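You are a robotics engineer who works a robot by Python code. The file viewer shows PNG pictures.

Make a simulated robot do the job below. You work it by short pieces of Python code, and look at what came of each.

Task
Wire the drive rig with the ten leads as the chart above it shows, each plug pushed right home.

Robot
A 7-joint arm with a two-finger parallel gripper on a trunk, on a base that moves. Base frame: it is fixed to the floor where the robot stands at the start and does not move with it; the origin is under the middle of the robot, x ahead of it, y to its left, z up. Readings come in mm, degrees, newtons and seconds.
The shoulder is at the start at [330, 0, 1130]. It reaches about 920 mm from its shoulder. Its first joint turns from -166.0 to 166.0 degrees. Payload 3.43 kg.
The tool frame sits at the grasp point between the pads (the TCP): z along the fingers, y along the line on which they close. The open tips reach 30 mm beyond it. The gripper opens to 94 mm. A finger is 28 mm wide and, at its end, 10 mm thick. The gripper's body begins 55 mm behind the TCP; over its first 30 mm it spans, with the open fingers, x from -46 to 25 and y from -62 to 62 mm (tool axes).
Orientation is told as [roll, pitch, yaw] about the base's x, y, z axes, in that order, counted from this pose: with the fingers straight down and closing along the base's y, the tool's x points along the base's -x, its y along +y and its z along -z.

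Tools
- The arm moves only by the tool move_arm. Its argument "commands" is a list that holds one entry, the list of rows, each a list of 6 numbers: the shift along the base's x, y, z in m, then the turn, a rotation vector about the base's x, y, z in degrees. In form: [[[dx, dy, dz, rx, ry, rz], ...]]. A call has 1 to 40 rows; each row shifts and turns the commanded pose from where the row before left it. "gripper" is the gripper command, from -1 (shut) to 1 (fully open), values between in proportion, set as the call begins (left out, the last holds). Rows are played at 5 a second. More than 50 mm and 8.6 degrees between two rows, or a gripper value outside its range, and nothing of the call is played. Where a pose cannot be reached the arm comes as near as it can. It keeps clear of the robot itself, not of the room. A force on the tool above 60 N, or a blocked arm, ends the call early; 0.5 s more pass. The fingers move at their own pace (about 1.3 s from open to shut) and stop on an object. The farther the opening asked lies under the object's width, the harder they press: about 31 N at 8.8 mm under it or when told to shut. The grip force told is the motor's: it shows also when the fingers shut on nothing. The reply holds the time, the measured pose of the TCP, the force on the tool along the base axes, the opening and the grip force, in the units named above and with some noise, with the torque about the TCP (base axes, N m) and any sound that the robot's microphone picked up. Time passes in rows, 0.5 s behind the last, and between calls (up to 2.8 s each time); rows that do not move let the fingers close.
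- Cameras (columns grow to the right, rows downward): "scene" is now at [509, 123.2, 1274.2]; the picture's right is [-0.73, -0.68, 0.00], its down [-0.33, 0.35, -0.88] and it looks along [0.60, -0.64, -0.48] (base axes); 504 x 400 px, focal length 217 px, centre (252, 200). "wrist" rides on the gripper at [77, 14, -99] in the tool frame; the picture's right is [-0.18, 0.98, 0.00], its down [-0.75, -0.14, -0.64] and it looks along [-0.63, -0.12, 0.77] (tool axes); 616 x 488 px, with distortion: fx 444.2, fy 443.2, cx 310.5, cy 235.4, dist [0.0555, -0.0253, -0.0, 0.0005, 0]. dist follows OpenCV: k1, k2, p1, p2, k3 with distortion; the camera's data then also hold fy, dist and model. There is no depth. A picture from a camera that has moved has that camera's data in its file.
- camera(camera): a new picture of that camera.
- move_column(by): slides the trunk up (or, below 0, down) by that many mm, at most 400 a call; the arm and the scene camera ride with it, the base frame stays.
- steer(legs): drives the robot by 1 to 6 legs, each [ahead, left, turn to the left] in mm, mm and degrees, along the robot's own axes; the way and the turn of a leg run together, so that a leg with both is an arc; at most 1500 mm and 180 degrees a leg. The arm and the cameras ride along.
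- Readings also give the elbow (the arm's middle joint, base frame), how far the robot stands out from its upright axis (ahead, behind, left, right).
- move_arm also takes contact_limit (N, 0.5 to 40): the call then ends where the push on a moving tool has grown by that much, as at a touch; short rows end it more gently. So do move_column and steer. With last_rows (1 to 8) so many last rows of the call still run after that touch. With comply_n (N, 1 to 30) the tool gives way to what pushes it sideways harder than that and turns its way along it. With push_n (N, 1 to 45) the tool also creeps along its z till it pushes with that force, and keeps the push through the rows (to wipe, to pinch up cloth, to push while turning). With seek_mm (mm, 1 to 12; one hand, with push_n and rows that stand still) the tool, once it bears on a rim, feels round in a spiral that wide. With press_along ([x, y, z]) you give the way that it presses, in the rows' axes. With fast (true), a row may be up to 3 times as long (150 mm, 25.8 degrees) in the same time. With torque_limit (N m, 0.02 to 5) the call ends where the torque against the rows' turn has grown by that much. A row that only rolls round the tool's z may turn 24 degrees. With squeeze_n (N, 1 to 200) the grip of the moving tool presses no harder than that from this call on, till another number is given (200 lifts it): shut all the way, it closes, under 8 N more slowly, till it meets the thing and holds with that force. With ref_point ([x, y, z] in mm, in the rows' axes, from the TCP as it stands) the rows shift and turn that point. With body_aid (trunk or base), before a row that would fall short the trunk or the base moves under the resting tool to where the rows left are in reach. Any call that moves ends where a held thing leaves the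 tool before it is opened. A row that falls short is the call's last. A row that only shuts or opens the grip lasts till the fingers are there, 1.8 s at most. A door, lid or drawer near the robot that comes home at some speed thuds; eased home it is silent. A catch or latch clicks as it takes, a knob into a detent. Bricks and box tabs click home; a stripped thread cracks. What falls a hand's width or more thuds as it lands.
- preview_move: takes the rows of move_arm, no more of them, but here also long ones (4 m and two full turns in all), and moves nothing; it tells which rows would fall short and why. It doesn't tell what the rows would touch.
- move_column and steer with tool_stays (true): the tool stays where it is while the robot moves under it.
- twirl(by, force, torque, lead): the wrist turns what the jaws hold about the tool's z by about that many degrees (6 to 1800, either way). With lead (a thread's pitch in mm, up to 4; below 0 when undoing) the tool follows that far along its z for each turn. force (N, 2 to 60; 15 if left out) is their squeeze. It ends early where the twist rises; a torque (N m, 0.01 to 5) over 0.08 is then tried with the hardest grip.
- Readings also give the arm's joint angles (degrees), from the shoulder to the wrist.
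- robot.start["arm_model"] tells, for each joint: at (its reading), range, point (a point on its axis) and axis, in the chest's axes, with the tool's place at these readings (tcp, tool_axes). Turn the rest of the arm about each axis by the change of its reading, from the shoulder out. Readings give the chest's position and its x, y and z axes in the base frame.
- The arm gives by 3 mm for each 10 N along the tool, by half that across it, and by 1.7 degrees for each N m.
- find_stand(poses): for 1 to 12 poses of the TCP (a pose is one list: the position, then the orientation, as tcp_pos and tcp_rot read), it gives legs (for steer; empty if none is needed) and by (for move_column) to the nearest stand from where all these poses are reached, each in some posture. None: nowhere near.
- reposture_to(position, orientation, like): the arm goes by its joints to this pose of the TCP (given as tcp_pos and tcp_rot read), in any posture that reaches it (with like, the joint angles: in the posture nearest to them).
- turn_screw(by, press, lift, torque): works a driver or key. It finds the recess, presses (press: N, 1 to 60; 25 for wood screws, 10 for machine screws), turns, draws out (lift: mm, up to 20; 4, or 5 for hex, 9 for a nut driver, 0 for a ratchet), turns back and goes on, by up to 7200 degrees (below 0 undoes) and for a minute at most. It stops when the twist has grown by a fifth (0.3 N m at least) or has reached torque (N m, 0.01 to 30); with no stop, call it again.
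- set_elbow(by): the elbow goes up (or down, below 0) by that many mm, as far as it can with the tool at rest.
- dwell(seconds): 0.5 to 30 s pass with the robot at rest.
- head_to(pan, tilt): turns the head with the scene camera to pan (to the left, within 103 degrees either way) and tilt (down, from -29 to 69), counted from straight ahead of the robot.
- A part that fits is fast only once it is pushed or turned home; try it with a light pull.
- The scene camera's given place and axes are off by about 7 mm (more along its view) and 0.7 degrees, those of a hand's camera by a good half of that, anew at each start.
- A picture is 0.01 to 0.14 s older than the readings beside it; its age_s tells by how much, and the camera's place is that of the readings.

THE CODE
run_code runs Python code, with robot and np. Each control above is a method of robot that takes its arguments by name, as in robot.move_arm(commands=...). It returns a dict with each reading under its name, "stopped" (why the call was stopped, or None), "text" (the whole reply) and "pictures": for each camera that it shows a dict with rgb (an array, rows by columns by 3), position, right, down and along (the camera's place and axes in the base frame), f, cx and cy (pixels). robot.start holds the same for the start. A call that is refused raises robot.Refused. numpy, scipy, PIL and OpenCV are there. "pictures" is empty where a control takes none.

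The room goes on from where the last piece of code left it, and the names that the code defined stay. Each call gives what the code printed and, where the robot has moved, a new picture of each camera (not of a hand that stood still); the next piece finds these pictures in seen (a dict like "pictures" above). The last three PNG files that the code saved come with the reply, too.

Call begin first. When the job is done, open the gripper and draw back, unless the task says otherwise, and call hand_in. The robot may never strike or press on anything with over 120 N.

Request:
begin()

```text
The code runs in /workdir/runs/start0.
time: 0.0
tcp_pos: [361.4, -409.4, 993.4]
tcp_rot: [0.0, 0.0, 0.0]
force: [-0.8, 0.9, -0.1]
torque: [0.0, -0.01, -0.02]
grip_width: 94.1
grip_force: 0.0
joint angles: [143.5, 98.8, -82.3, 132.2, 101.7, -89.7, -10.7]
elbow: [59.2, -247.1, 1191.5]
trunk travel left (down, up): [-325.0, 285.0]
robot x, y, heading: [-0.6, 0.9, 0.2]
stands out: [548.0, 450.0, 290.0, 470.0]
chest position: [330.6, -0.3, 1129.9]
chest axes: [[1.0, 0.0, 0.0], [0.0, 1.0, 0.0001], [0.0, -0.0001, 1.0]]
head pan, tilt: [-47.0, 28.9]
at 0 s; pictures: scene, wrist
```

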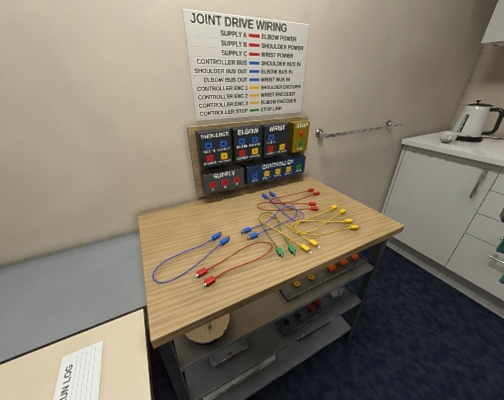

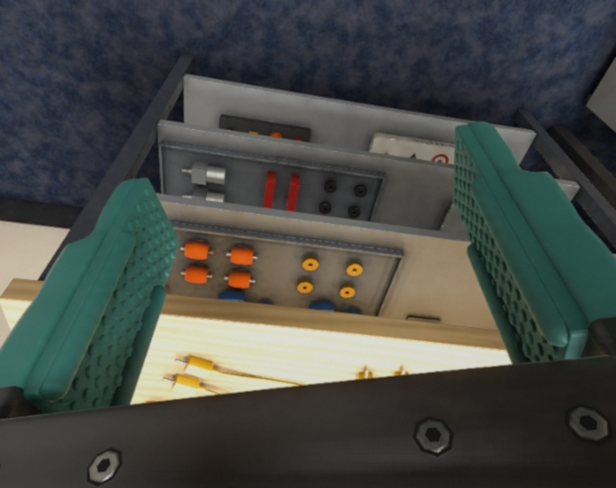

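```python
from PIL import Image
import cv2
s=robot.start
for k,v in s.items():
    if k not in('pictures','text'): print(k,v)
for c,p in s['pictures'].items():
    print(c,{k:v for k,v in p.items() if k!='rgb'})
im=s['pictures']['scene']['rgb']
Image.fromarray(im[0:300,130:410]).resize((1120,1200),Image.LANCZOS).save('a.png')
```

```text
stopped None
time 0.0
tcp_pos [361.4, -409.4, 993.4]
tcp_rot [0.0, 0.0, 0.0]
force [-0.8, 0.9, -0.1]
torque [0.0, -0.01, -0.02]
grip_width 94.1
grip_force 0.0
joint angles [143.5, 98.8, -82.3, 132.2, 101.7, -89.7, -10.7]
elbow [59.2, -247.1, 1191.5]
trunk travel left (down, up) [-325.0, 285.0]
robot x, y, heading [-0.6, 0.9, 0.2]
stands out [548.0, 450.0, 290.0, 470.0]
chest position [330.6, -0.3, 1129.9]
chest axes [[1.0, 0.0, 0.0], [0.0, 1.0, 0.0001], [0.0, -0.0001, 1.0]]
head pan, tilt [-47.0, 28.9]
arm_model {'at': [143.54, 98.83, -82.31, 132.22, 101.68, -89.7, -10.73], 'range': [[-164.0, 164.0], [-66.0, 124.0], [-147.0, 147.0], [2.0, 147.0], [-164.0, 164.0], [-115.0, 115.0], [-172.0, 172.0]], 'point': [[-0.1, 0.1, 100.2], [0.0, 0.1, 0.2], [-88.5, -65.3, 17.3], [-272.2, -247.2, 62.2], [-175.6, -303.0, 69.2], [32.2, -408.2, 68.1], [32.2, -408.2, -1.9]], 'axis': [[0.0, -0.0001, -1.0], [-0.5943, 0.8042, -0.0001], [-0.7947, -0.5872, 0.1536], [0.0428, 0.1982, 0.9792], [0.9824, -0.1866, -0.0052], [-0.1866, -0.9824, 0.0003], [0.0, -0.0003, -1.0]], 'slides': [False, False, False, False, False, False, False], 'tcp': [32.2, -408.3, -136.9], 'tool_axes': [[-1.0, 0.0004, 0.0], [0.0004, 1.0, -0.0003], [0.0, -0.0003, -1.0]]}
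scene {'position': array([ 509. ,  123.2, 1274.2]), 'right': array([-0.7309, -0.6825,  0.    ]), 'down': array([-0.3297,  0.353 , -0.8756]), 'along': array([ 0.5976, -0.6399, -0.483 ]), 'f': 216.7, 'cx': 252.0, 'cy': 200.0, 'age_s': 0.045}
wrist {'position': array([ 284.5, -393.9, 1092.7]), 'right': array([ 1.839e-01,  9.829e-01, -5.000e-04]), 'down': array([ 0.7535, -0.1406,  0.6423]), 'along': array([ 0.6312, -0.1185, -0.7664]), 'f': 444.2, 'cx': 310.5, 'cy': 235.4, 'fy': 443.2, 'dist': array([ 0.0555, -0.0253, -0.    ,  0.0005,  0.    ]), 'model': 'radial', 'age_s': 0.039}
at 0 s; pictures: a.png
```

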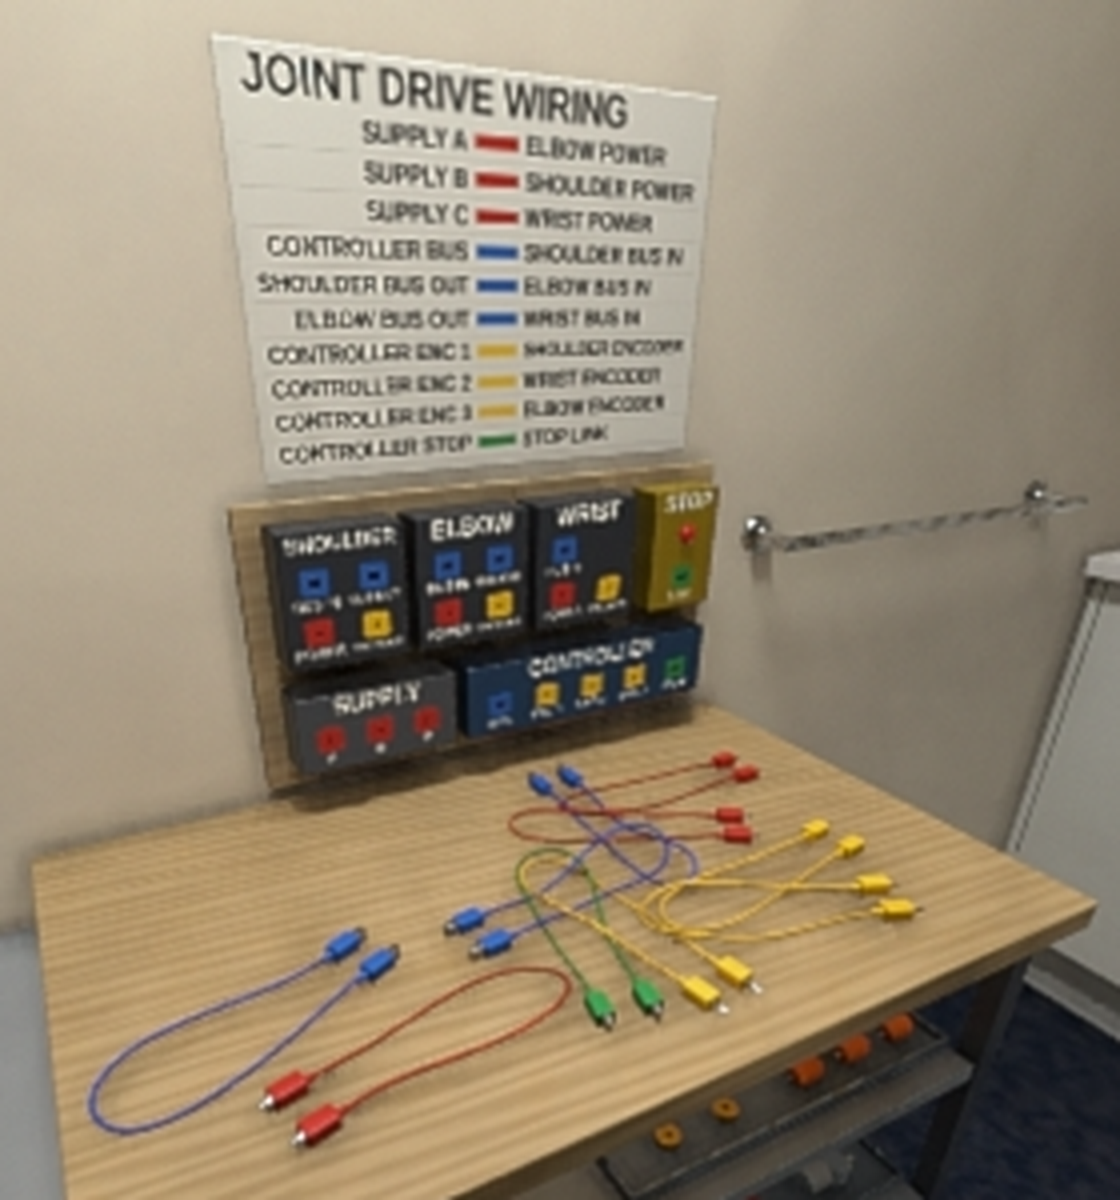

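```python
helpers = r'''
import numpy as np, cv2
from PIL import Image, ImageDraw
from scipy.spatial.transform import Rotation as Rot
np.set_printoptions(precision=2,suppress=True,linewidth=160)
def Kd(p):
    K=np.array([[p['f'],0,p['cx']],[0,p.get('fy',p['f']),p['cy']],[0,0,1.]])
    d=np.array(p.get('dist',np.zeros(5)),float)
    return K,d
def camR(p):
    R=np.array([p['right'],p['down'],p['along']],float).T
    u,s,vt=np.linalg.svd(R); return u@vt
def ray(p,uv):
    K,d=Kd(p)
    n=cv2.undistortPoints(np.array(uv,float).reshape(-1,1,2),K,d).reshape(-1,2)
    v=np.c_[n,np.ones(len(n))]@camR(p).T
    v/=np.linalg.norm(v,axis=1)[:,None]
    return v[0] if np.ndim(uv)==1 else v
def proj(p,X):
    K,d=Kd(p)
    Xc=(np.array(X,float).reshape(-1,3)-p['position'])@camR(p)
    uv=cv2.projectPoints(Xc,np.zeros(3),np.zeros(3),K,d)[0].reshape(-1,2)
    return uv[0] if np.ndim(X)==1 else uv
def onplane(p,uv,pt,n):
    v=ray(p,uv); n=np.array(n,float)
    t=((np.array(pt,float)-p['position'])@n)/(v@n)
    return p['position']+(v*t if v.ndim==1 else v*t[:,None])
def onz(p,uv,z): return onplane(p,uv,[0,0,z],[0,0,1])
def tri(obs):
    A=np.zeros((3,3));b=np.zeros(3)
    for p,uv in obs:
        v=ray(p,uv);M=np.eye(3)-np.outer(v,v);A+=M;b+=M@p['position']
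    X=np.linalg.solve(A,b)
    return X,[float(np.linalg.norm(proj(p,X)-uv)) for p,uv in obs]
def crop(p,box,sc,name,rot=False):
    im=p['rgb'] if isinstance(p,dict) else p
    x0,y0,x1,y1=box
    I=Image.fromarray(im[y0:y1,x0:x1]).resize((int((x1-x0)*sc),int((y1-y0)*sc)),Image.BICUBIC)
    if rot: I=I.rotate(180)
    I.save(name); return I
R0=np.diag([-1.,1,-1])
def rpy2R(r): return Rot.from_euler('xyz',r,degrees=True).as_matrix()@R0
def R2rpy(R): return Rot.from_matrix(R@R0.T).as_euler('xyz',degrees=True)
'''
open('helpers.py','w').write(helpers); exec(helpers)
S0=robot.start['pictures']['scene'];W0=robot.start['pictures']['wrist']
print(tri([(S0,(349,221)),(W0,(200,363))]))
print(tri([(S0,(354,227.5)),(W0,(188,381))]))
print(tri([(S0,(349,221)),(W0,(188,381))]))
print(tri([(S0,(354,227.5)),(W0,(200,363))]))
print(tri([(S0,(404,226)),(W0,(0,296))]))
for z in (750,800,850,900):
    print(z,onz(S0,[(138,216),(153,343),(404,226),(308,176)],z))
```

```text
(array([ 695.28, -602.51,  808.13]), [3.488147442027662, 12.26213048056048])
(array([ 677.38, -596.98,  817.95]), [2.6294066483267153, 9.610619766787527])
(array([ 701.23, -612.76,  813.59]), [0.48062684479250095, 1.744010516922638])
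(array([ 673.27, -589.04,  811.17]), [0.32070880089567677, 1.133872691758034])
(array([ 545.4 , -742.92,  800.53]), [0.11434874970293439, 0.4941798803698096])
750 [[ 1425.7   -120.71   750.  ]
 [  861.79    76.17   750.  ]
 [  549.47  -836.23   750.  ]
 [ 1113.59 -1038.36   750.  ]]
800 [[1338.26  -97.44  800.  ]
 [ 828.14   80.65  800.  ]
 [ 545.61 -744.72  800.  ]
 [1055.93 -927.56  800.  ]]
850 [[1250.82  -74.18  850.  ]
 [ 794.49   85.14  850.  ]
 [ 541.75 -653.2   850.  ]
 [ 998.26 -816.77  850.  ]]
900 [[1163.38  -50.91  900.  ]
 [ 760.84   89.62  900.  ]
 [ 537.89 -561.69  900.  ]
 [ 940.59 -705.98  900.  ]]
at 0 s; pictures: none, as the robot has not moved
```

```python
ims=[]
for pan,tilt in [(-20,60),(40,50),(-90,50),(-20,25)]:
    r=robot.head_to(pan=pan,tilt=tilt)
    p=robot.camera(camera='scene')['pictures']['scene']
    ims.append(p)
    print(p['position'],p['along'])
Image.fromarray(np.vstack([np.hstack([ims[0]['rgb'],ims[1]['rgb']]),np.hstack([ims[2]['rgb'],ims[3]['rgb']])])).resize((1512,1200),Image.BICUBIC).save('a.png')
print(r['text'])
```

```text
[ 508.7  170.7 1227.3] [ 0.47 -0.17 -0.87]
[ 505.2  247.7 1240.6] [ 0.49  0.41 -0.77]
[ 442.   112.6 1240.7] [-0.   -0.64 -0.77]
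[ 535.5  160.7 1280.7] [ 0.85 -0.31 -0.42]
time: 7.4
tcp_pos: [361.4, -409.4, 993.4]
tcp_rot: [0.0, 0.0, 0.0]
force: [-0.4, -0.2, -0.3]
torque: [0.01, 0.01, -0.01]
grip_width: 94.1
grip_force: 0.1
joint angles: [143.5, 98.8, -82.3, 132.2, 101.7, -89.7, -10.7]
elbow: [59.2, -247.1, 1191.5]
trunk travel left (down, up): [-325.0, 285.0]
robot x, y, heading: [-0.6, 0.9, 0.2]
stands out: [554.0, 450.0, 290.0, 470.0]
chest position: [330.6, -0.3, 1129.9]
chest axes: [[1.0, 0.0, 0.0], [0.0, 1.0, 0.0001], [0.0, -0.0001, 1.0]]
head pan, tilt: [-20.1, 25.1]
at 7 s; pictures: scene, wrist, a.png
```

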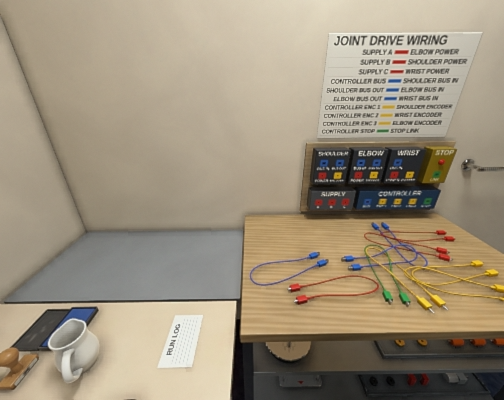

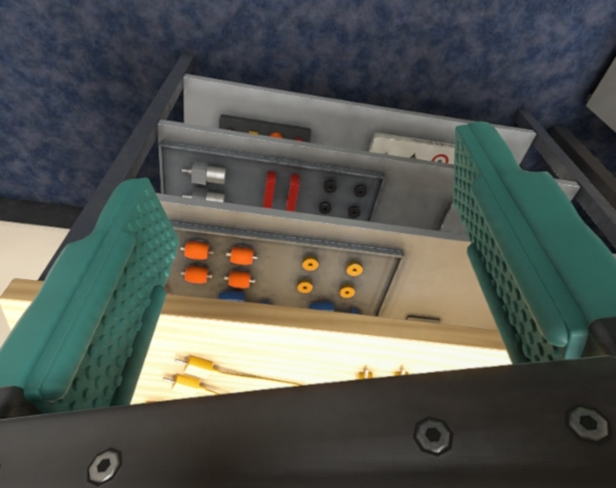

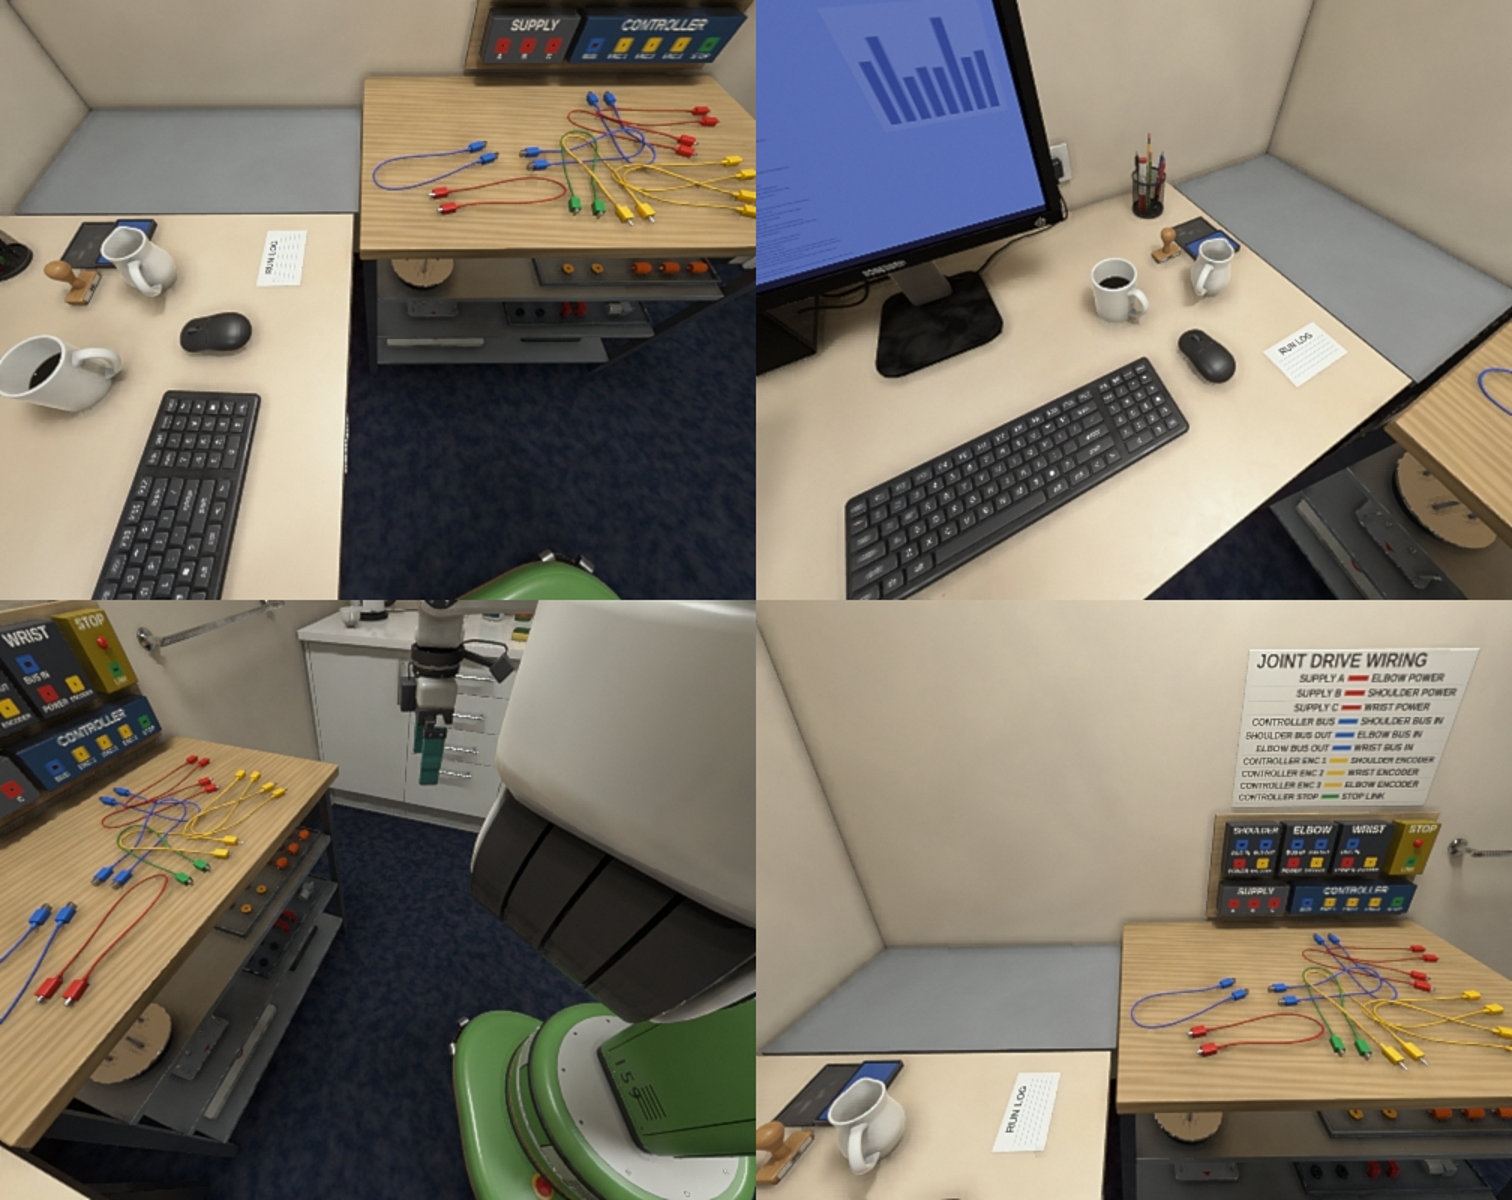

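```python
th=np.radians(-18.9)
U=np.array([np.cos(th),np.sin(th),0]);V=np.array([-np.sin(th),np.cos(th),0]);Z=np.array([0,0,1.])
T=np.array([U,V,Z])
f=lambda X:np.array(X)@T.T
print('table',f(onz(S0,[(138,216),(153,343),(404,226)],800)))
print('table',f(onz(ims[0],[(243,51),(241,166),(470,51),(500,166)],800)))
print('desk',f(onz(ims[0],[(235,143),(225,398)],750)))
print('base',f(onz(ims[0],[(365,372)],250)),onz(ims[2],[(302,285),(302,320),(320,395)],250))
print('rig',f(tri([(S0,(188,127)),(ims[3],(306,143))])[0]),f(tri([(S0,(198,198)),(ims[3],(301,213))])[0]))
print('stop',f(tri([(S0,(301.5,133)),(ims[3],(441,162)),(ims[2],(68.5,28))])[0]))
print('green',f(tri([(S0,(298.5,167)),(ims[3],(428,201)),(ims[2],(96,81)),(ims[0],(473,30))])[0]))
print('supA',f(tri([(S0,(212.5,185)),(ims[3],(318.5,202)),(ims[0],(335,31))])[0]))
print('cab',f(onz(ims[2],[(222,138),(310,155)],0)))
```

```text
table [[1297.67  341.3   800.  ]
 [ 757.37  344.55  800.  ]
 [ 757.42 -527.83  800.  ]]
table [[1326.88  344.52  800.  ]
 [ 772.67  347.78  800.  ]
 [1311.47 -515.46  800.  ]
 [ 761.13 -301.4   800.  ]]
desk [[901.43 369.   750.  ]
 [322.58 373.1  750.  ]]
base [[275.64 -74.43 250.  ]] [[ 216.99 -220.75  250.  ]
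 [ 237.98  -80.67  250.  ]
 [ 210.83  146.69  250.  ]]
rig [1370.45   80.8  1110.52] [1210.92  114.31  866.33]
stop [1227.7  -391.59 1064.57]
green [1210.55 -379.63  910.12]
supA [1245.33   40.37  895.21]
cab [[ 1254.51 -1395.94     0.  ]
 [  392.37 -1410.08     0.  ]]
at 7 s; pictures: none, as the robot has not moved
```

```python
def show(r):
    print({k:r[k] for k in ['stopped','time','tcp_pos','tcp_rot','force','torque','grip_width','grip_force','joint angles','elbow','robot x, y, heading','trunk travel left (down, up)'] if k in r})
r=robot.steer(legs=[[0,-150,0],[0,0,-19.1]]);show(r)
x,y,h=r['robot x, y, heading']; cur=f([x,y,0]);print(cur)
r=robot.steer(legs=[[200-cur[0],-170-cur[1],0]]);show(r)
r=robot.head_to(pan=-15,tilt=40);show(r)
print(r['text'])
```

```text
{'stopped': None, 'time': 10.0, 'tcp_pos': [204.4, -655.2, 991.5], 'tcp_rot': [0.0, -0.1, -19.6], 'force': [-0.7, 0.2, 1.1], 'torque': [0.0, 0.0, 0.01], 'grip_width': 94.1, 'grip_force': 0.1, 'joint angles': [143.5, 98.8, -82.3, 132.2, 101.7, -89.7, -10.8], 'elbow': [-27.8, -402.5, 1188.7], 'robot x, y, heading': [3.0, -147.8, -19.8], 'trunk travel left (down, up)': [-325.0, 285.0]}
[  50.71 -138.86    0.  ]
{'stopped': None, 'time': 11.6, 'tcp_pos': [333.9, -734.1, 992.6], 'tcp_rot': [0.0, -0.1, -19.6], 'force': [-1.0, -0.7, -0.3], 'torque': [0.01, 0.02, 0.04], 'grip_width': 94.1, 'grip_force': 0.0, 'joint angles': [143.5, 98.9, -82.3, 132.2, 101.7, -89.7, -10.7], 'elbow': [99.1, -482.6, 1191.4], 'robot x, y, heading': [130.2, -232.0, -19.6], 'trunk travel left (down, up)': [-325.0, 285.0]}
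{'stopped': None, 'time': 12.8, 'tcp_pos': [334.2, -734.0, 992.6], 'tcp_rot': [0.0, -0.1, -19.6], 'force': [-0.6, -0.2, -0.6], 'torque': [-0.02, 0.02, -0.02], 'grip_width': 94.1, 'grip_force': 0.1, 'joint angles': [143.5, 98.8, -82.3, 132.2, 101.7, -89.7, -10.7], 'elbow': [99.1, -482.6, 1191.4], 'robot x, y, heading': [130.2, -232.0, -19.6], 'trunk travel left (down, up)': [-325.0, 285.0]}
time: 12.8
tcp_pos: [334.2, -734.0, 992.6]
tcp_rot: [0.0, -0.1, -19.6]
force: [-0.6, -0.2, -0.6]
torque: [-0.02, 0.02, -0.02]
grip_width: 94.1
grip_force: 0.1
joint angles: [143.5, 98.8, -82.3, 132.2, 101.7, -89.7, -10.7]
elbow: [99.1, -482.6, 1191.4]
trunk travel left (down, up): [-325.0, 285.0]
robot x, y, heading: [130.2, -232.0, -19.6]
stands out: [555.0, 450.0, 339.0, 470.0]
chest position: [442.3, -339.4, 1129.0]
chest axes: [[0.9424, -0.3345, 0.0], [0.3345, 0.9424, 0.0001], [0.0, -0.0001, 1.0]]
head pan, tilt: [-15.1, 40.0]
at 13 s; pictures: scene, wrist
```

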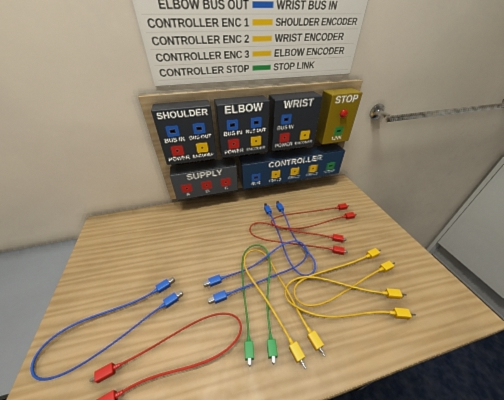

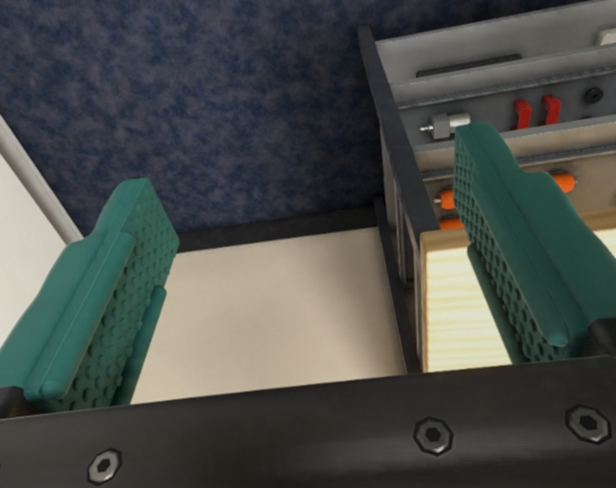

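```python
h2=r'''
from scipy.optimize import least_squares
AM=robot.start['arm_model']
Q0=np.array(AM['at']);QR=np.array(AM['range']);PT=np.array(AM['point']);AX=np.array(AM['axis']);AX=AX/np.linalg.norm(AX,axis=1)[:,None]
def fk(q,all=False):
    R=np.eye(3);t=np.zeros(3);pts=[];axs=[]
    for i in range(7):
        pts.append(R@PT[i]+t);axs.append(R@AX[i])
        Ri=Rot.from_rotvec(AX[i]*np.radians(q[i]-Q0[i])).as_matrix()
        t=t+R@(PT[i]-Ri@PT[i]);R=R@Ri
    p=R@np.array(AM['tcp'])+t;Rt=R@np.array(AM['tool_axes']).T
    return (p,Rt,np.array(pts),np.array(axs)) if all else (p,Rt)
class ST: pass
st=ST()
def upd(r):
    if 'tcp_pos' in r:
        st.r=r; st.p=T@np.array(r['tcp_pos']); st.R=T@rpy2R(r['tcp_rot']); st.F=T@np.array(r['force']); st.M=T@np.array(r['torque'])
        st.q=np.array(r['joint angles']); st.w=r['grip_width']; st.gf=r['grip_force']
        st.cp=T@np.array(r['chest position']); st.cR=T@np.array(r['chest axes']).T
    return r
def toT(p):
    q=dict(p)
    for k in('position','right','down','along'): q[k]=T@np.array(p[k])
    return q
def cam(c='wrist'):
    r=robot.camera(camera=c); upd(r); p=toT(r['pictures'][c]); p['tp']=st.p.copy(); p['tR']=st.R.copy(); p['w']=st.w; return p
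def ori(yaw,tilt,roll=0):
    # tool z points along heading yaw, tilt degrees below level; camera (+x) on top; roll about tool z
    y=np.radians(yaw);t=np.radians(tilt)
    d=np.array([np.cos(y),np.sin(y),0]);z=d*np.cos(t)-Z*np.sin(t);x=d*np.sin(t)+Z*np.cos(t)
    return np.array([x,np.cross(z,x),z]).T@Rot.from_euler('z',roll,degrees=True).as_matrix()
def ik(p,R,q0,wq=0.02,cp=None):
    cp=st.cp if cp is None else cp
    pc=st.cR.T@(np.array(p)-cp);Rc=st.cR.T@R
    def res(q):
        a,b=fk(q)
        return np.r_[a-pc,np.degrees(Rot.from_matrix(b@Rc.T).as_rotvec())*3,wq*(q-q0)]
    s=least_squares(res,np.clip(q0,QR[:,0]+1,QR[:,1]-1),bounds=(QR[:,0],QR[:,1]))
    return s.x,np.linalg.norm(s.fun[:6])
def joints_T(q): 
    a,b,pts,ax=fk(q,True); return pts@st.cR.T+st.cp
def pr(tag=''):
    r=st.r
    z=st.R[:,2]
    print(tag,'p',st.p.round(1),'F',st.F.round(1),'M',st.M.round(2),'w',st.w,'gf',st.gf,'q',st.q.round(0),'t',r['time'],'STOP:'+str(r['stopped']) if r['stopped'] else '', *[f'{k}:{r[k]}' for k in r if k not in KNOWN])
KNOWN={'stopped','time','tcp_pos','tcp_rot','force','torque','grip_width','grip_force','joint angles','elbow','trunk travel left (down, up)','robot x, y, heading','stands out','chest position','chest axes','head pan, tilt','text','pictures'}
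def rows_to(p0,R0_,p1,R1,step=30,astep=6):
    d=np.array(p1,float)-p0; rv=np.degrees(Rot.from_matrix(R1@R0_.T).as_rotvec())
    n=int(max(1,np.ceil(np.linalg.norm(d)/step),np.ceil(np.linalg.norm(rv)/astep)))
    return [list(np.r_[T.T@d/n/1000,T.T@rv/n])]*n
def play(rows,**kw):
    for i in range(0,len(rows),40):
        r=upd(robot.move_arm(commands=[[[float(x) for x in w] for w in rows[i:i+40]]],**kw))
        if r['stopped']: break
    return r
def goto(p=None,R=None,step=30,astep=6,hold=0,**kw):
    p=st.p if p is None else p; R=st.R if R is None else R
    return play(rows_to(st.p,st.R,p,R,step,astep)+[[0]*6]*hold,**kw)
def rel(d,step=30,hold=0,**kw):
    return play(rows_to(np.zeros(3),np.eye(3),d,np.eye(3),step)+[[0]*6]*hold,**kw)
def prev(p,R):
    r=robot.preview_move(commands=[[[float(x) for x in w] for w in rows_to(st.p,st.R,p,R,45,8)]]); return r['text']
def repost(p,R,like=None):
    kw={} if like is None else {'like':[float(x) for x in like]}
    return upd(robot.reposture_to(position=[float(x) for x in T.T@np.array(p,float)],orientation=[float(x) for x in R2rpy(T.T@R)],**kw))
'''
open('h2.py','w').write(h2);exec(h2)
upd(r);pr()
S1=toT(seen['scene'])
a,b=fk(st.q);print(st.cR@a+st.cp)
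rng=np.random.default_rng(0)
for p,R in [([1100,-170,1000],ori(0,35)),([950,-170,950],ori(0,90)),([950,-170,950],ori(180,90))]:
    print('--')
    for i in range(8):
        q,e=ik(p,R,st.q if i==0 else rng.uniform(QR[:,0],QR[:,1])*.7)
        if e<1: print(q.round(0),joints_T(q)[3].round(0))
crop(S1,(130,70,400,220),5,'a.png');crop(S1,(20,190,430,400),3.5,'b.png')
```

```text
p [ 553.9 -586.2  992.6] F [-0.5 -0.4 -0.6] M [-0.03  0.01 -0.02] w 94.1 gf 0.1 q [144.  99. -82. 132. 102. -90. -11.] t 12.8 
[ 556.35 -586.45  992.01]
--
[-30.  37.  23. 120. -16. -97. 172.] [753. -70. 852.]
[-48.  49.  70. 127. 164.  92. -45.] [750.  11. 896.]
[  30.   38.  -28.  120. -164.   97.   12.] [ 758. -292.  858.]
[-58.  93.  86. 115. -45. -66. 112.] [ 761.  113. 1151.]
[  30.   38.  -28.  120. -164.   97.   12.] [ 758. -293.  859.]
[  30.   38.  -28.  120. -164.   97.   12.] [ 758. -292.  858.]
[  30.   38.  -28.  120. -164.   97.   12.] [ 758. -293.  859.]
--
[-58.  85.  82. 131.  89. 100. -74.] [ 761.  112. 1100.]
[-53. 124. 108. 130.  72.  56. -67.] [ 748.   49. 1327.]
[ -55.  107.  101.  108. -104.  -75.  130.] [ 764.   92. 1233.]
--
[ 55.  98. -90. 131.  96. -85.  75.] [ 766. -460. 1181.]
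[ -52.   71.   69.  108.  -77. -115.  -50.] [ 777.   79. 1023.]
[ 55. 104. -94. 131.  98. -78.  74.] [ 764. -453. 1217.]
at 13 s; pictures: a.png, b.png
```

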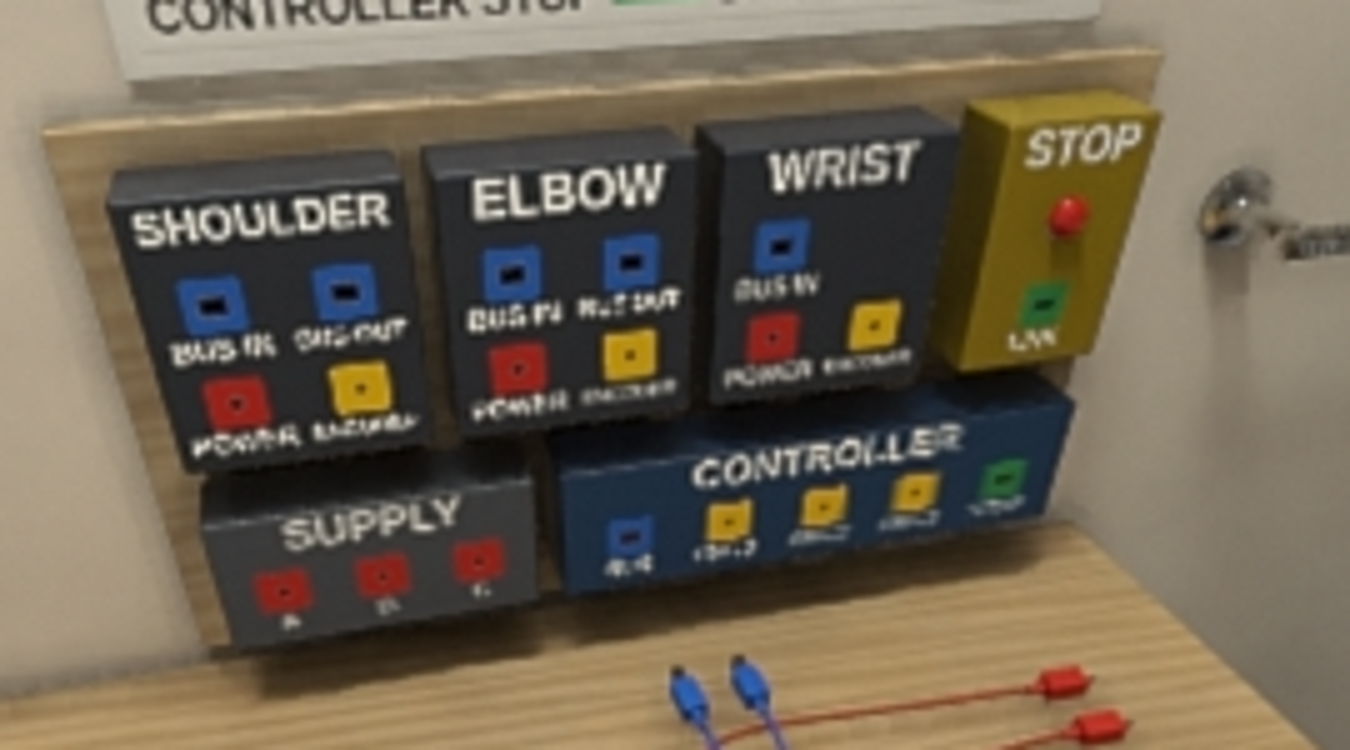

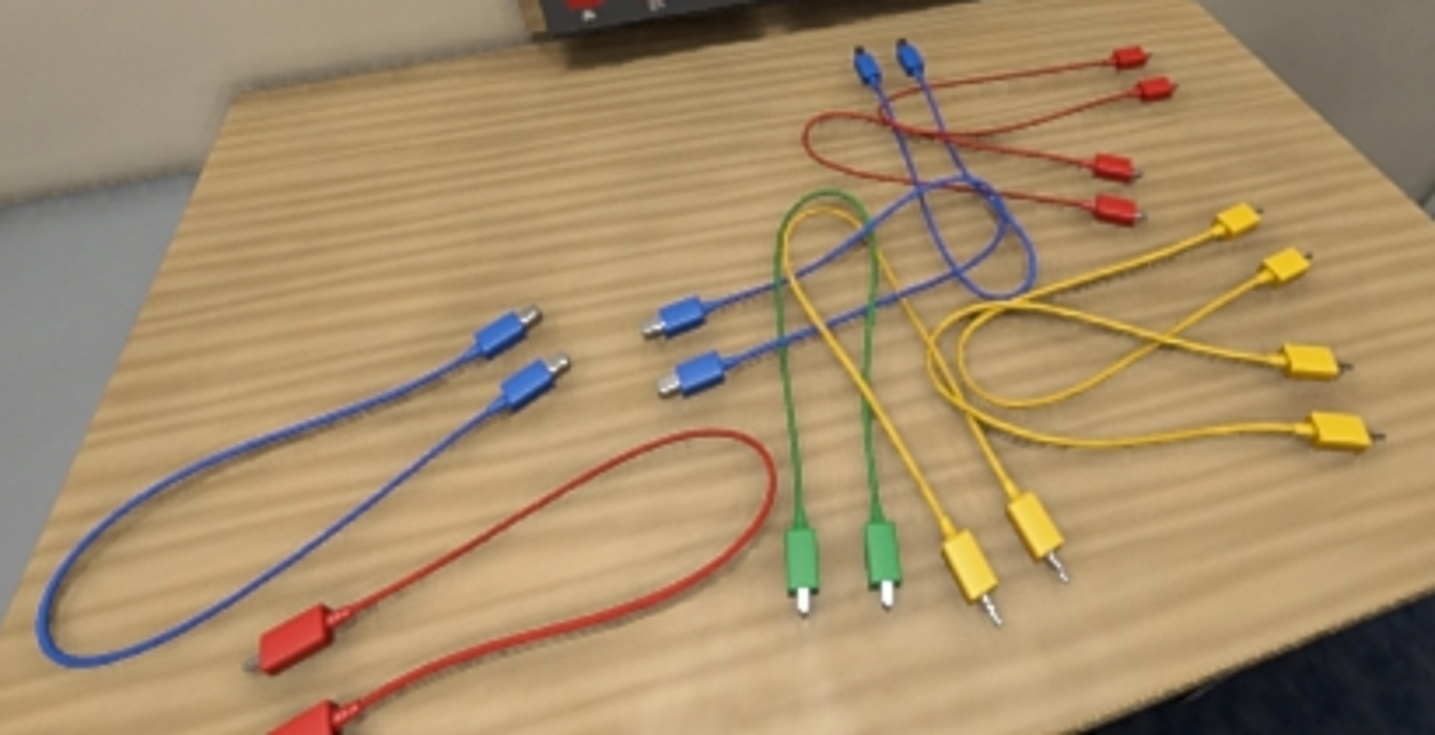

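```python
print(prev([850,-400,1020],ori(0,90,180)))
goto([850,-400,1020],ori(0,90,180));pr()
A=[cam()]
goto([850,-170,1020],ori(0,90,180));pr()
A.append(cam())
for i,p in enumerate(A): crop(p,(0,0,616,488),2,f'a{i}.png',rot=True)
```

```text
every row is in reach
 p [ 851.  -400.3 1019.6] F [-0.2 -0.2  0. ] M [-0.01 -0.   -0.02] w 94.1 gf 0.1 q [ 94. 108. -82. 134. 109. -84.  40.] t 15.7  joints allow a turn about the tool's z of:[80.0, -210.0]
 p [ 850.2 -169.4 1020.4] F [ 0.3 -0.4  0.2] M [-0.01 -0.03  0.02] w 94.1 gf 0.0 q [ 65. 110. -76. 146. 112. -82.  81.] t 17.7  joints allow a turn about the tool's z of:[70.0, -260.0]
at 18 s; pictures: scene, wrist, a0.png, a1.png
```

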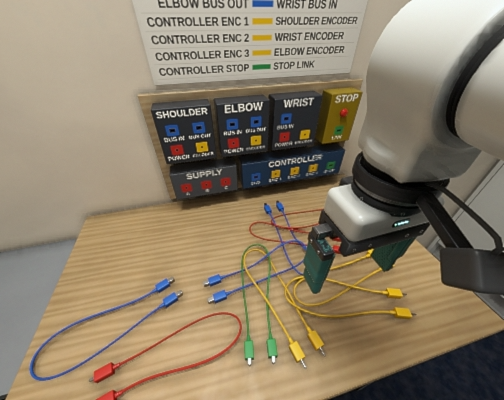

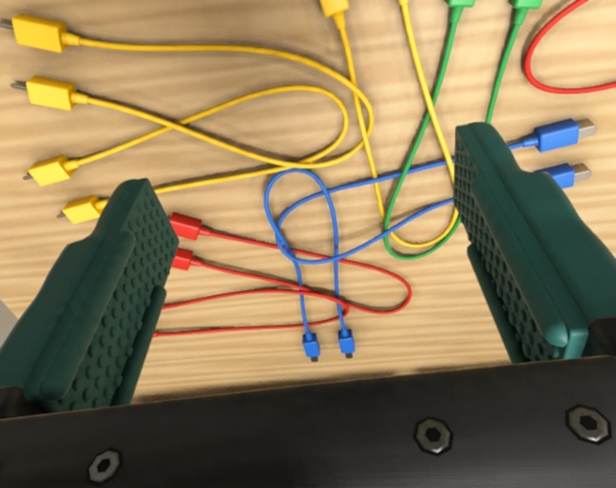

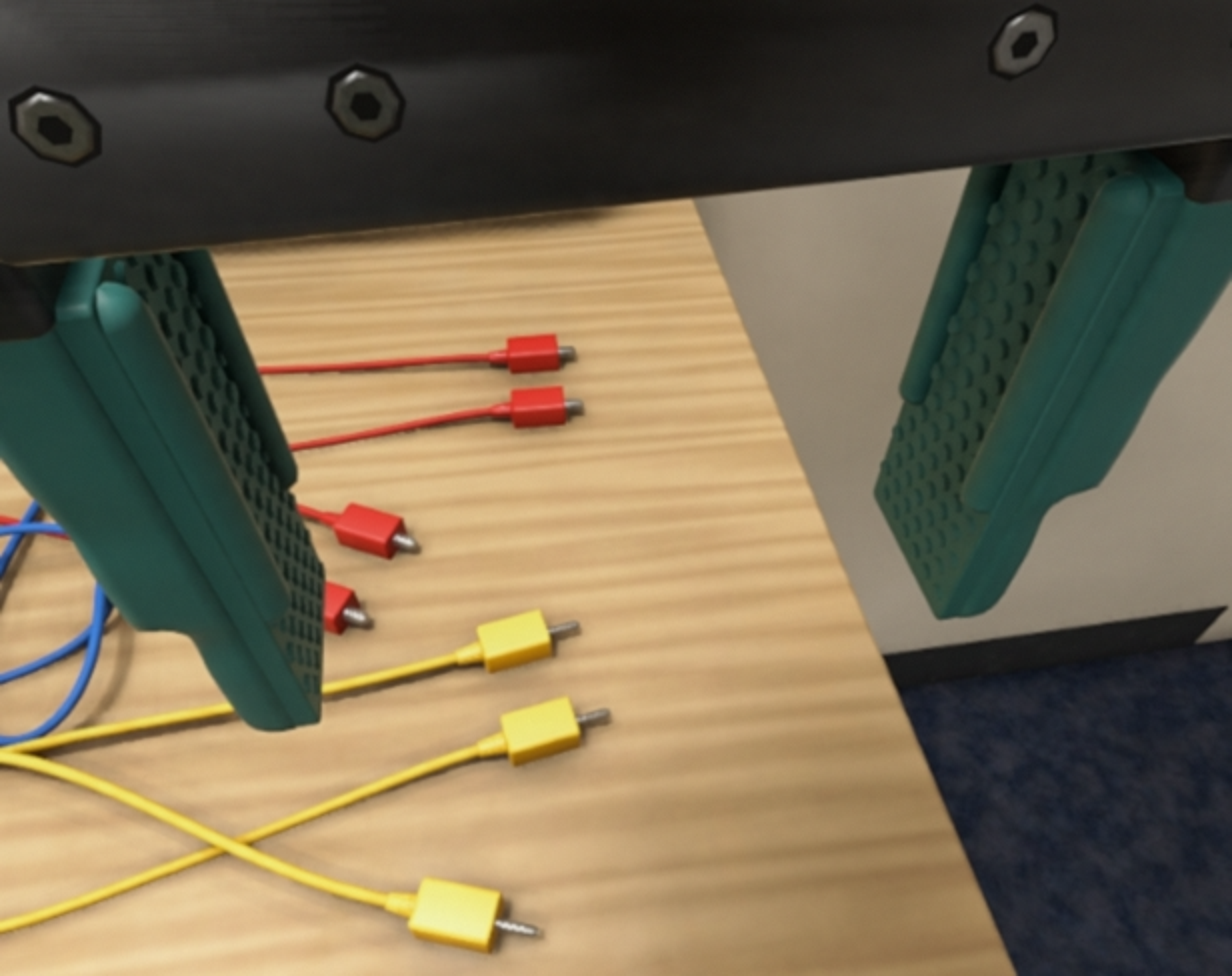

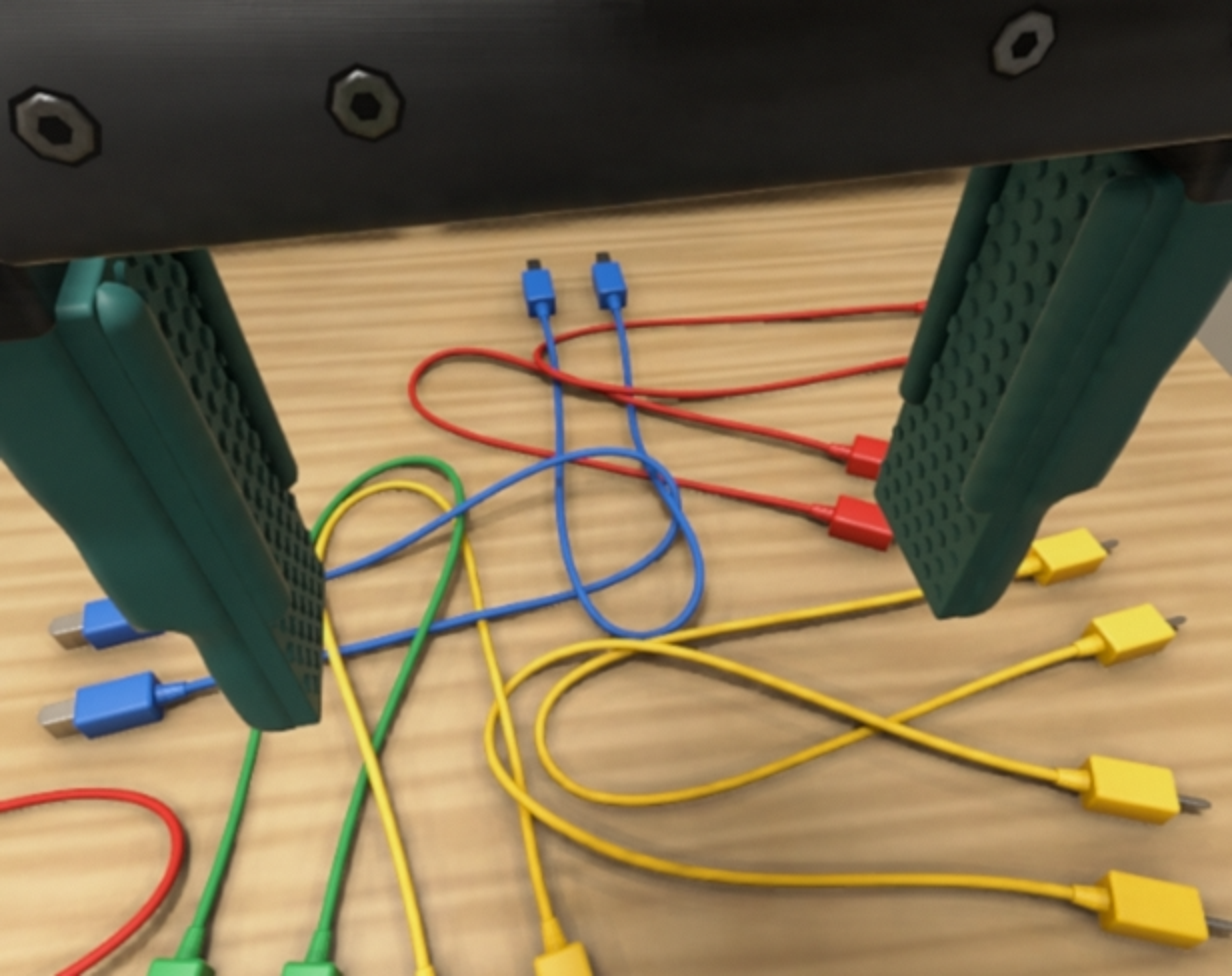

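```python
R=ori(0,45,180)
print(prev([1060,-170,1000],R))
goto([1060,-170,1000],R);pr()
B=[cam()]
crop(B[0],(0,0,616,488),2,'a0.png',rot=True)
```

```text
every row is in reach
 p [1060.6 -170.  1000.5] F [0.1 0.9 0.5] M [0.02 0.02 0.03] w 94.1 gf 0.0 q [  57.   96. -100.  134.   42.  -72.   88.] t 19.7  joints allow a turn about the tool's z of:[220.0, -80.0]
at 20 s; pictures: scene, wrist, a0.png
```

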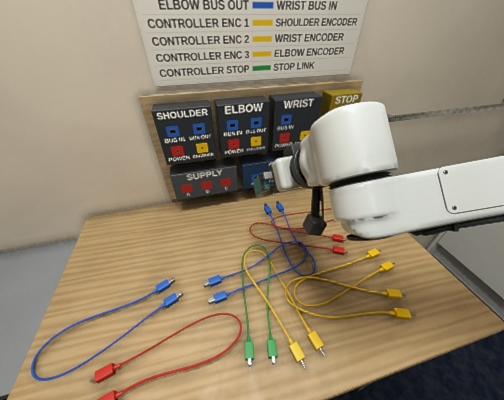

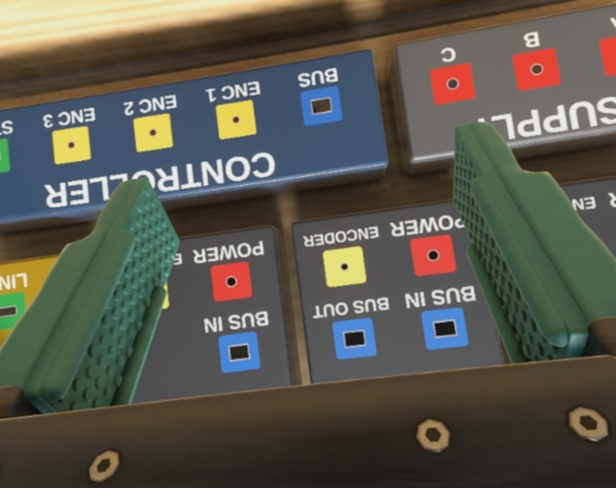

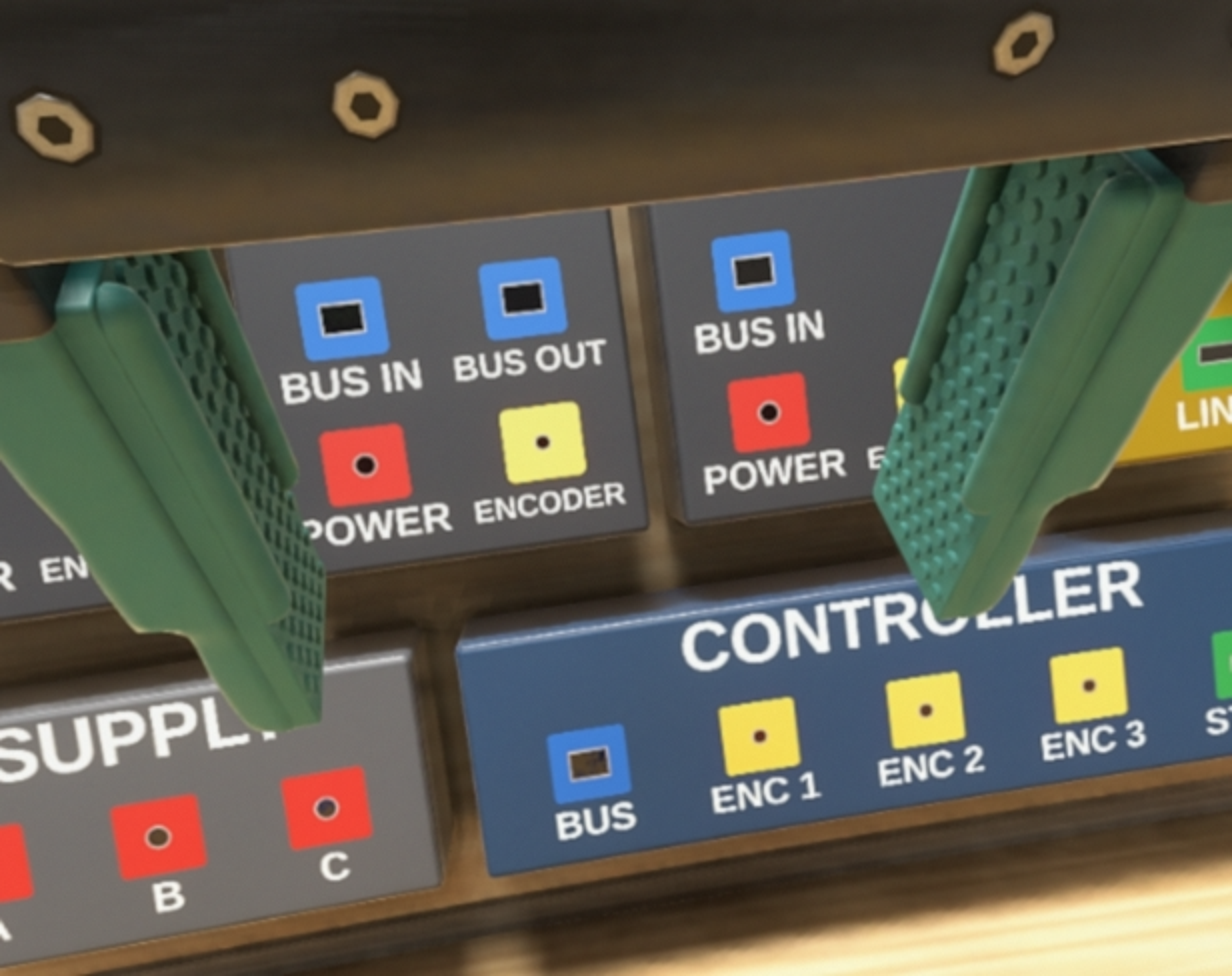

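```python
views=[([1100,0,1000],ori(0,45,180)),([1100,0,940],ori(0,45,180)),([1130,-60,1030],ori(15,45,180)),([1130,-100,950],ori(-15,45,200)),
([1130,-200,1030],ori(0,50,155)),([1130,-220,940],ori(15,40,180)),([1120,-340,1020],ori(0,45,180)),([1120,-340,940],ori(-15,45,180)),([1080,-300,1000],ori(20,45,205)),([1060,-170,1000],ori(0,45,180))]
for p,R in views:
    t=prev(p,R)
    if 'every row' not in t: print(p,t); continue
    goto(p,R,hold=2);pr()
    B.append(cam())
def sheet(ps,name,cols=3,rot=True,sc=1):
    L=[(p['rgb'] if isinstance(p,dict) else p) for p in ps]
    if rot: L=[l[::-1,::-1] for l in L]
    while len(L)%cols: L.append(L[0]*0)
    im=np.vstack([np.hstack(L[i:i+cols]) for i in range(0,len(L),cols)])
    Image.fromarray(im).resize((int(im.shape[1]*sc),int(im.shape[0]*sc)),Image.BICUBIC).save(name)
sheet(B[1:],'a0.png')
```

```text
p [1098.5    1.1 1000.2] F [ 0.3 -0.3 -0.1] M [-0.03  0.04  0.  ] w 94.1 gf 0.0 q [  29.   96. -100.  120.   45.  -81.   98.] t 21.7  mean force:[0.42, 0.0, 0.05] joints allow a turn about the tool's z of:[200.0, -100.0]
 p [1101.    -1.2  940. ] F [ 0.3  0.2 -0.2] M [0.01 0.   0.  ] w 94.1 gf 0.1 q [  29.   89. -106.  117.   35.  -80.  100.] t 22.9  mean force:[0.12, -0.37, -0.21] joints allow a turn about the tool's z of:[200.0, -120.0]
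 p [1129.6  -58.1 1030.4] F [ 0.2 -0.  -0.8] M [0.01 0.03 0.  ] w 94.1 gf 0.1 q [ 41.  99. -97. 118.  51. -62.  75.] t 24.1  mean force:[-0.07, 0.03, 0.11] joints allow a turn about the tool's z of:[220.0, -90.0]
 p [1128.3 -103.3  948.7] F [-0.8 -0.5 -0.8] M [-0.01 -0.03 -0.02] w 94.1 gf 0.2 q [  37.   86. -100.  115.   37.  -87.  118.] t 26.3  mean force:[0.02, 0.25, -0.38] joints allow a turn about the tool's z of:[170.0, -150.0]
 p [1133.  -198.8 1030.1] F [ 0.6 -0.5 -0.2] M [ 0.02 -0.03 -0.01] w 94.1 gf 0.1 q [ 54. 106. -99. 118.  59. -60.  53.] t 29.0  mean force:[-0.15, -0.08, 0.24] joints allow a turn about the tool's z of:[240.0, -70.0]
 p [1127.4 -220.9  938.3] F [ 0.9 -0.5 -0.2] M [-0.03  0.01  0.01] w 94.1 gf 0.0 q [  63.   85. -104.  118.   36.  -48.   62.] t 30.3  mean force:[0.55, 0.42, 0.38] joints allow a turn about the tool's z of:[170.0, -160.0]
 p [1121.7 -338.9 1021.3] F [-0.1  1.   1. ] M [0.01 0.   0.01] w 94.1 gf 0.0 q [ 71.  97. -97. 118.  54. -53.  62.] t 31.8  mean force:[-0.11, -0.39, -0.02] joints allow a turn about the tool's z of:[250.0, -90.0]
 p [1120.9 -339.7  941.6] F [-0.3 -0.2 -0.3] M [-0.03 -0.01  0.  ] w 94.1 gf 0.1 q [  66.   90. -103.  116.   38.  -64.   81.] t 32.9  mean force:[-0.28, -0.19, -0.25] joints allow a turn about the tool's z of:[250.0, -120.0]
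 p [1079.1 -299.   999.4] F [-0.6  0.3 -0.4] M [0.03 0.   0.  ] w 94.1 gf 0.1 q [ 76.  94. -94. 124.  64. -46.  64.] t 34.5  mean force:[0.26, 0.61, -0.26] joints allow a turn about the tool's z of:[160.0, -130.0]
 p [1060.3 -169.6  998.5] F [-0.4  0.4  1.2] M [-0.02 -0.04  0.02] w 94.1 gf 0.0 q [ 58.  96. -99. 134.  42. -72.  88.] t 36.1  mean force:[-0.08, 0.08, -0.21] joints allow a turn about the tool's z of:[220.0, -80.0]
at 36 s; pictures: scene, wrist, a0.png
```

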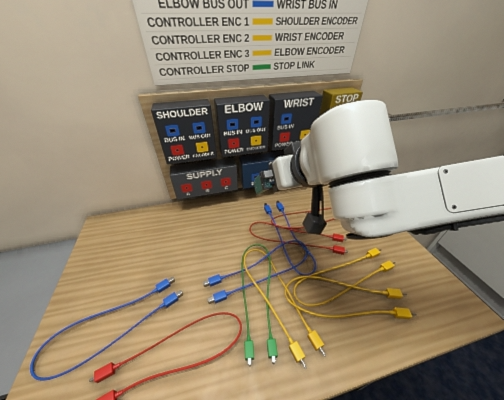

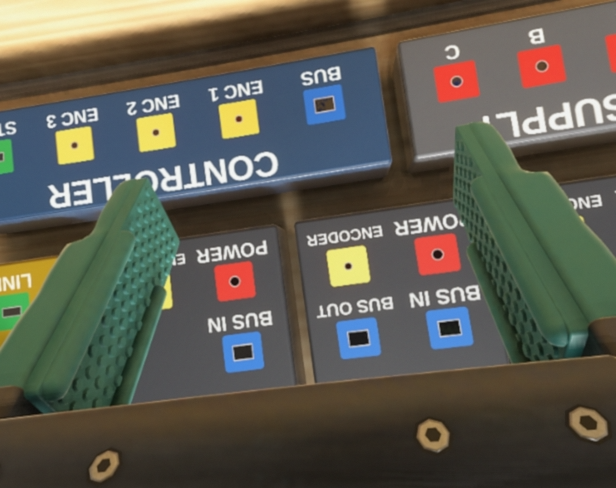

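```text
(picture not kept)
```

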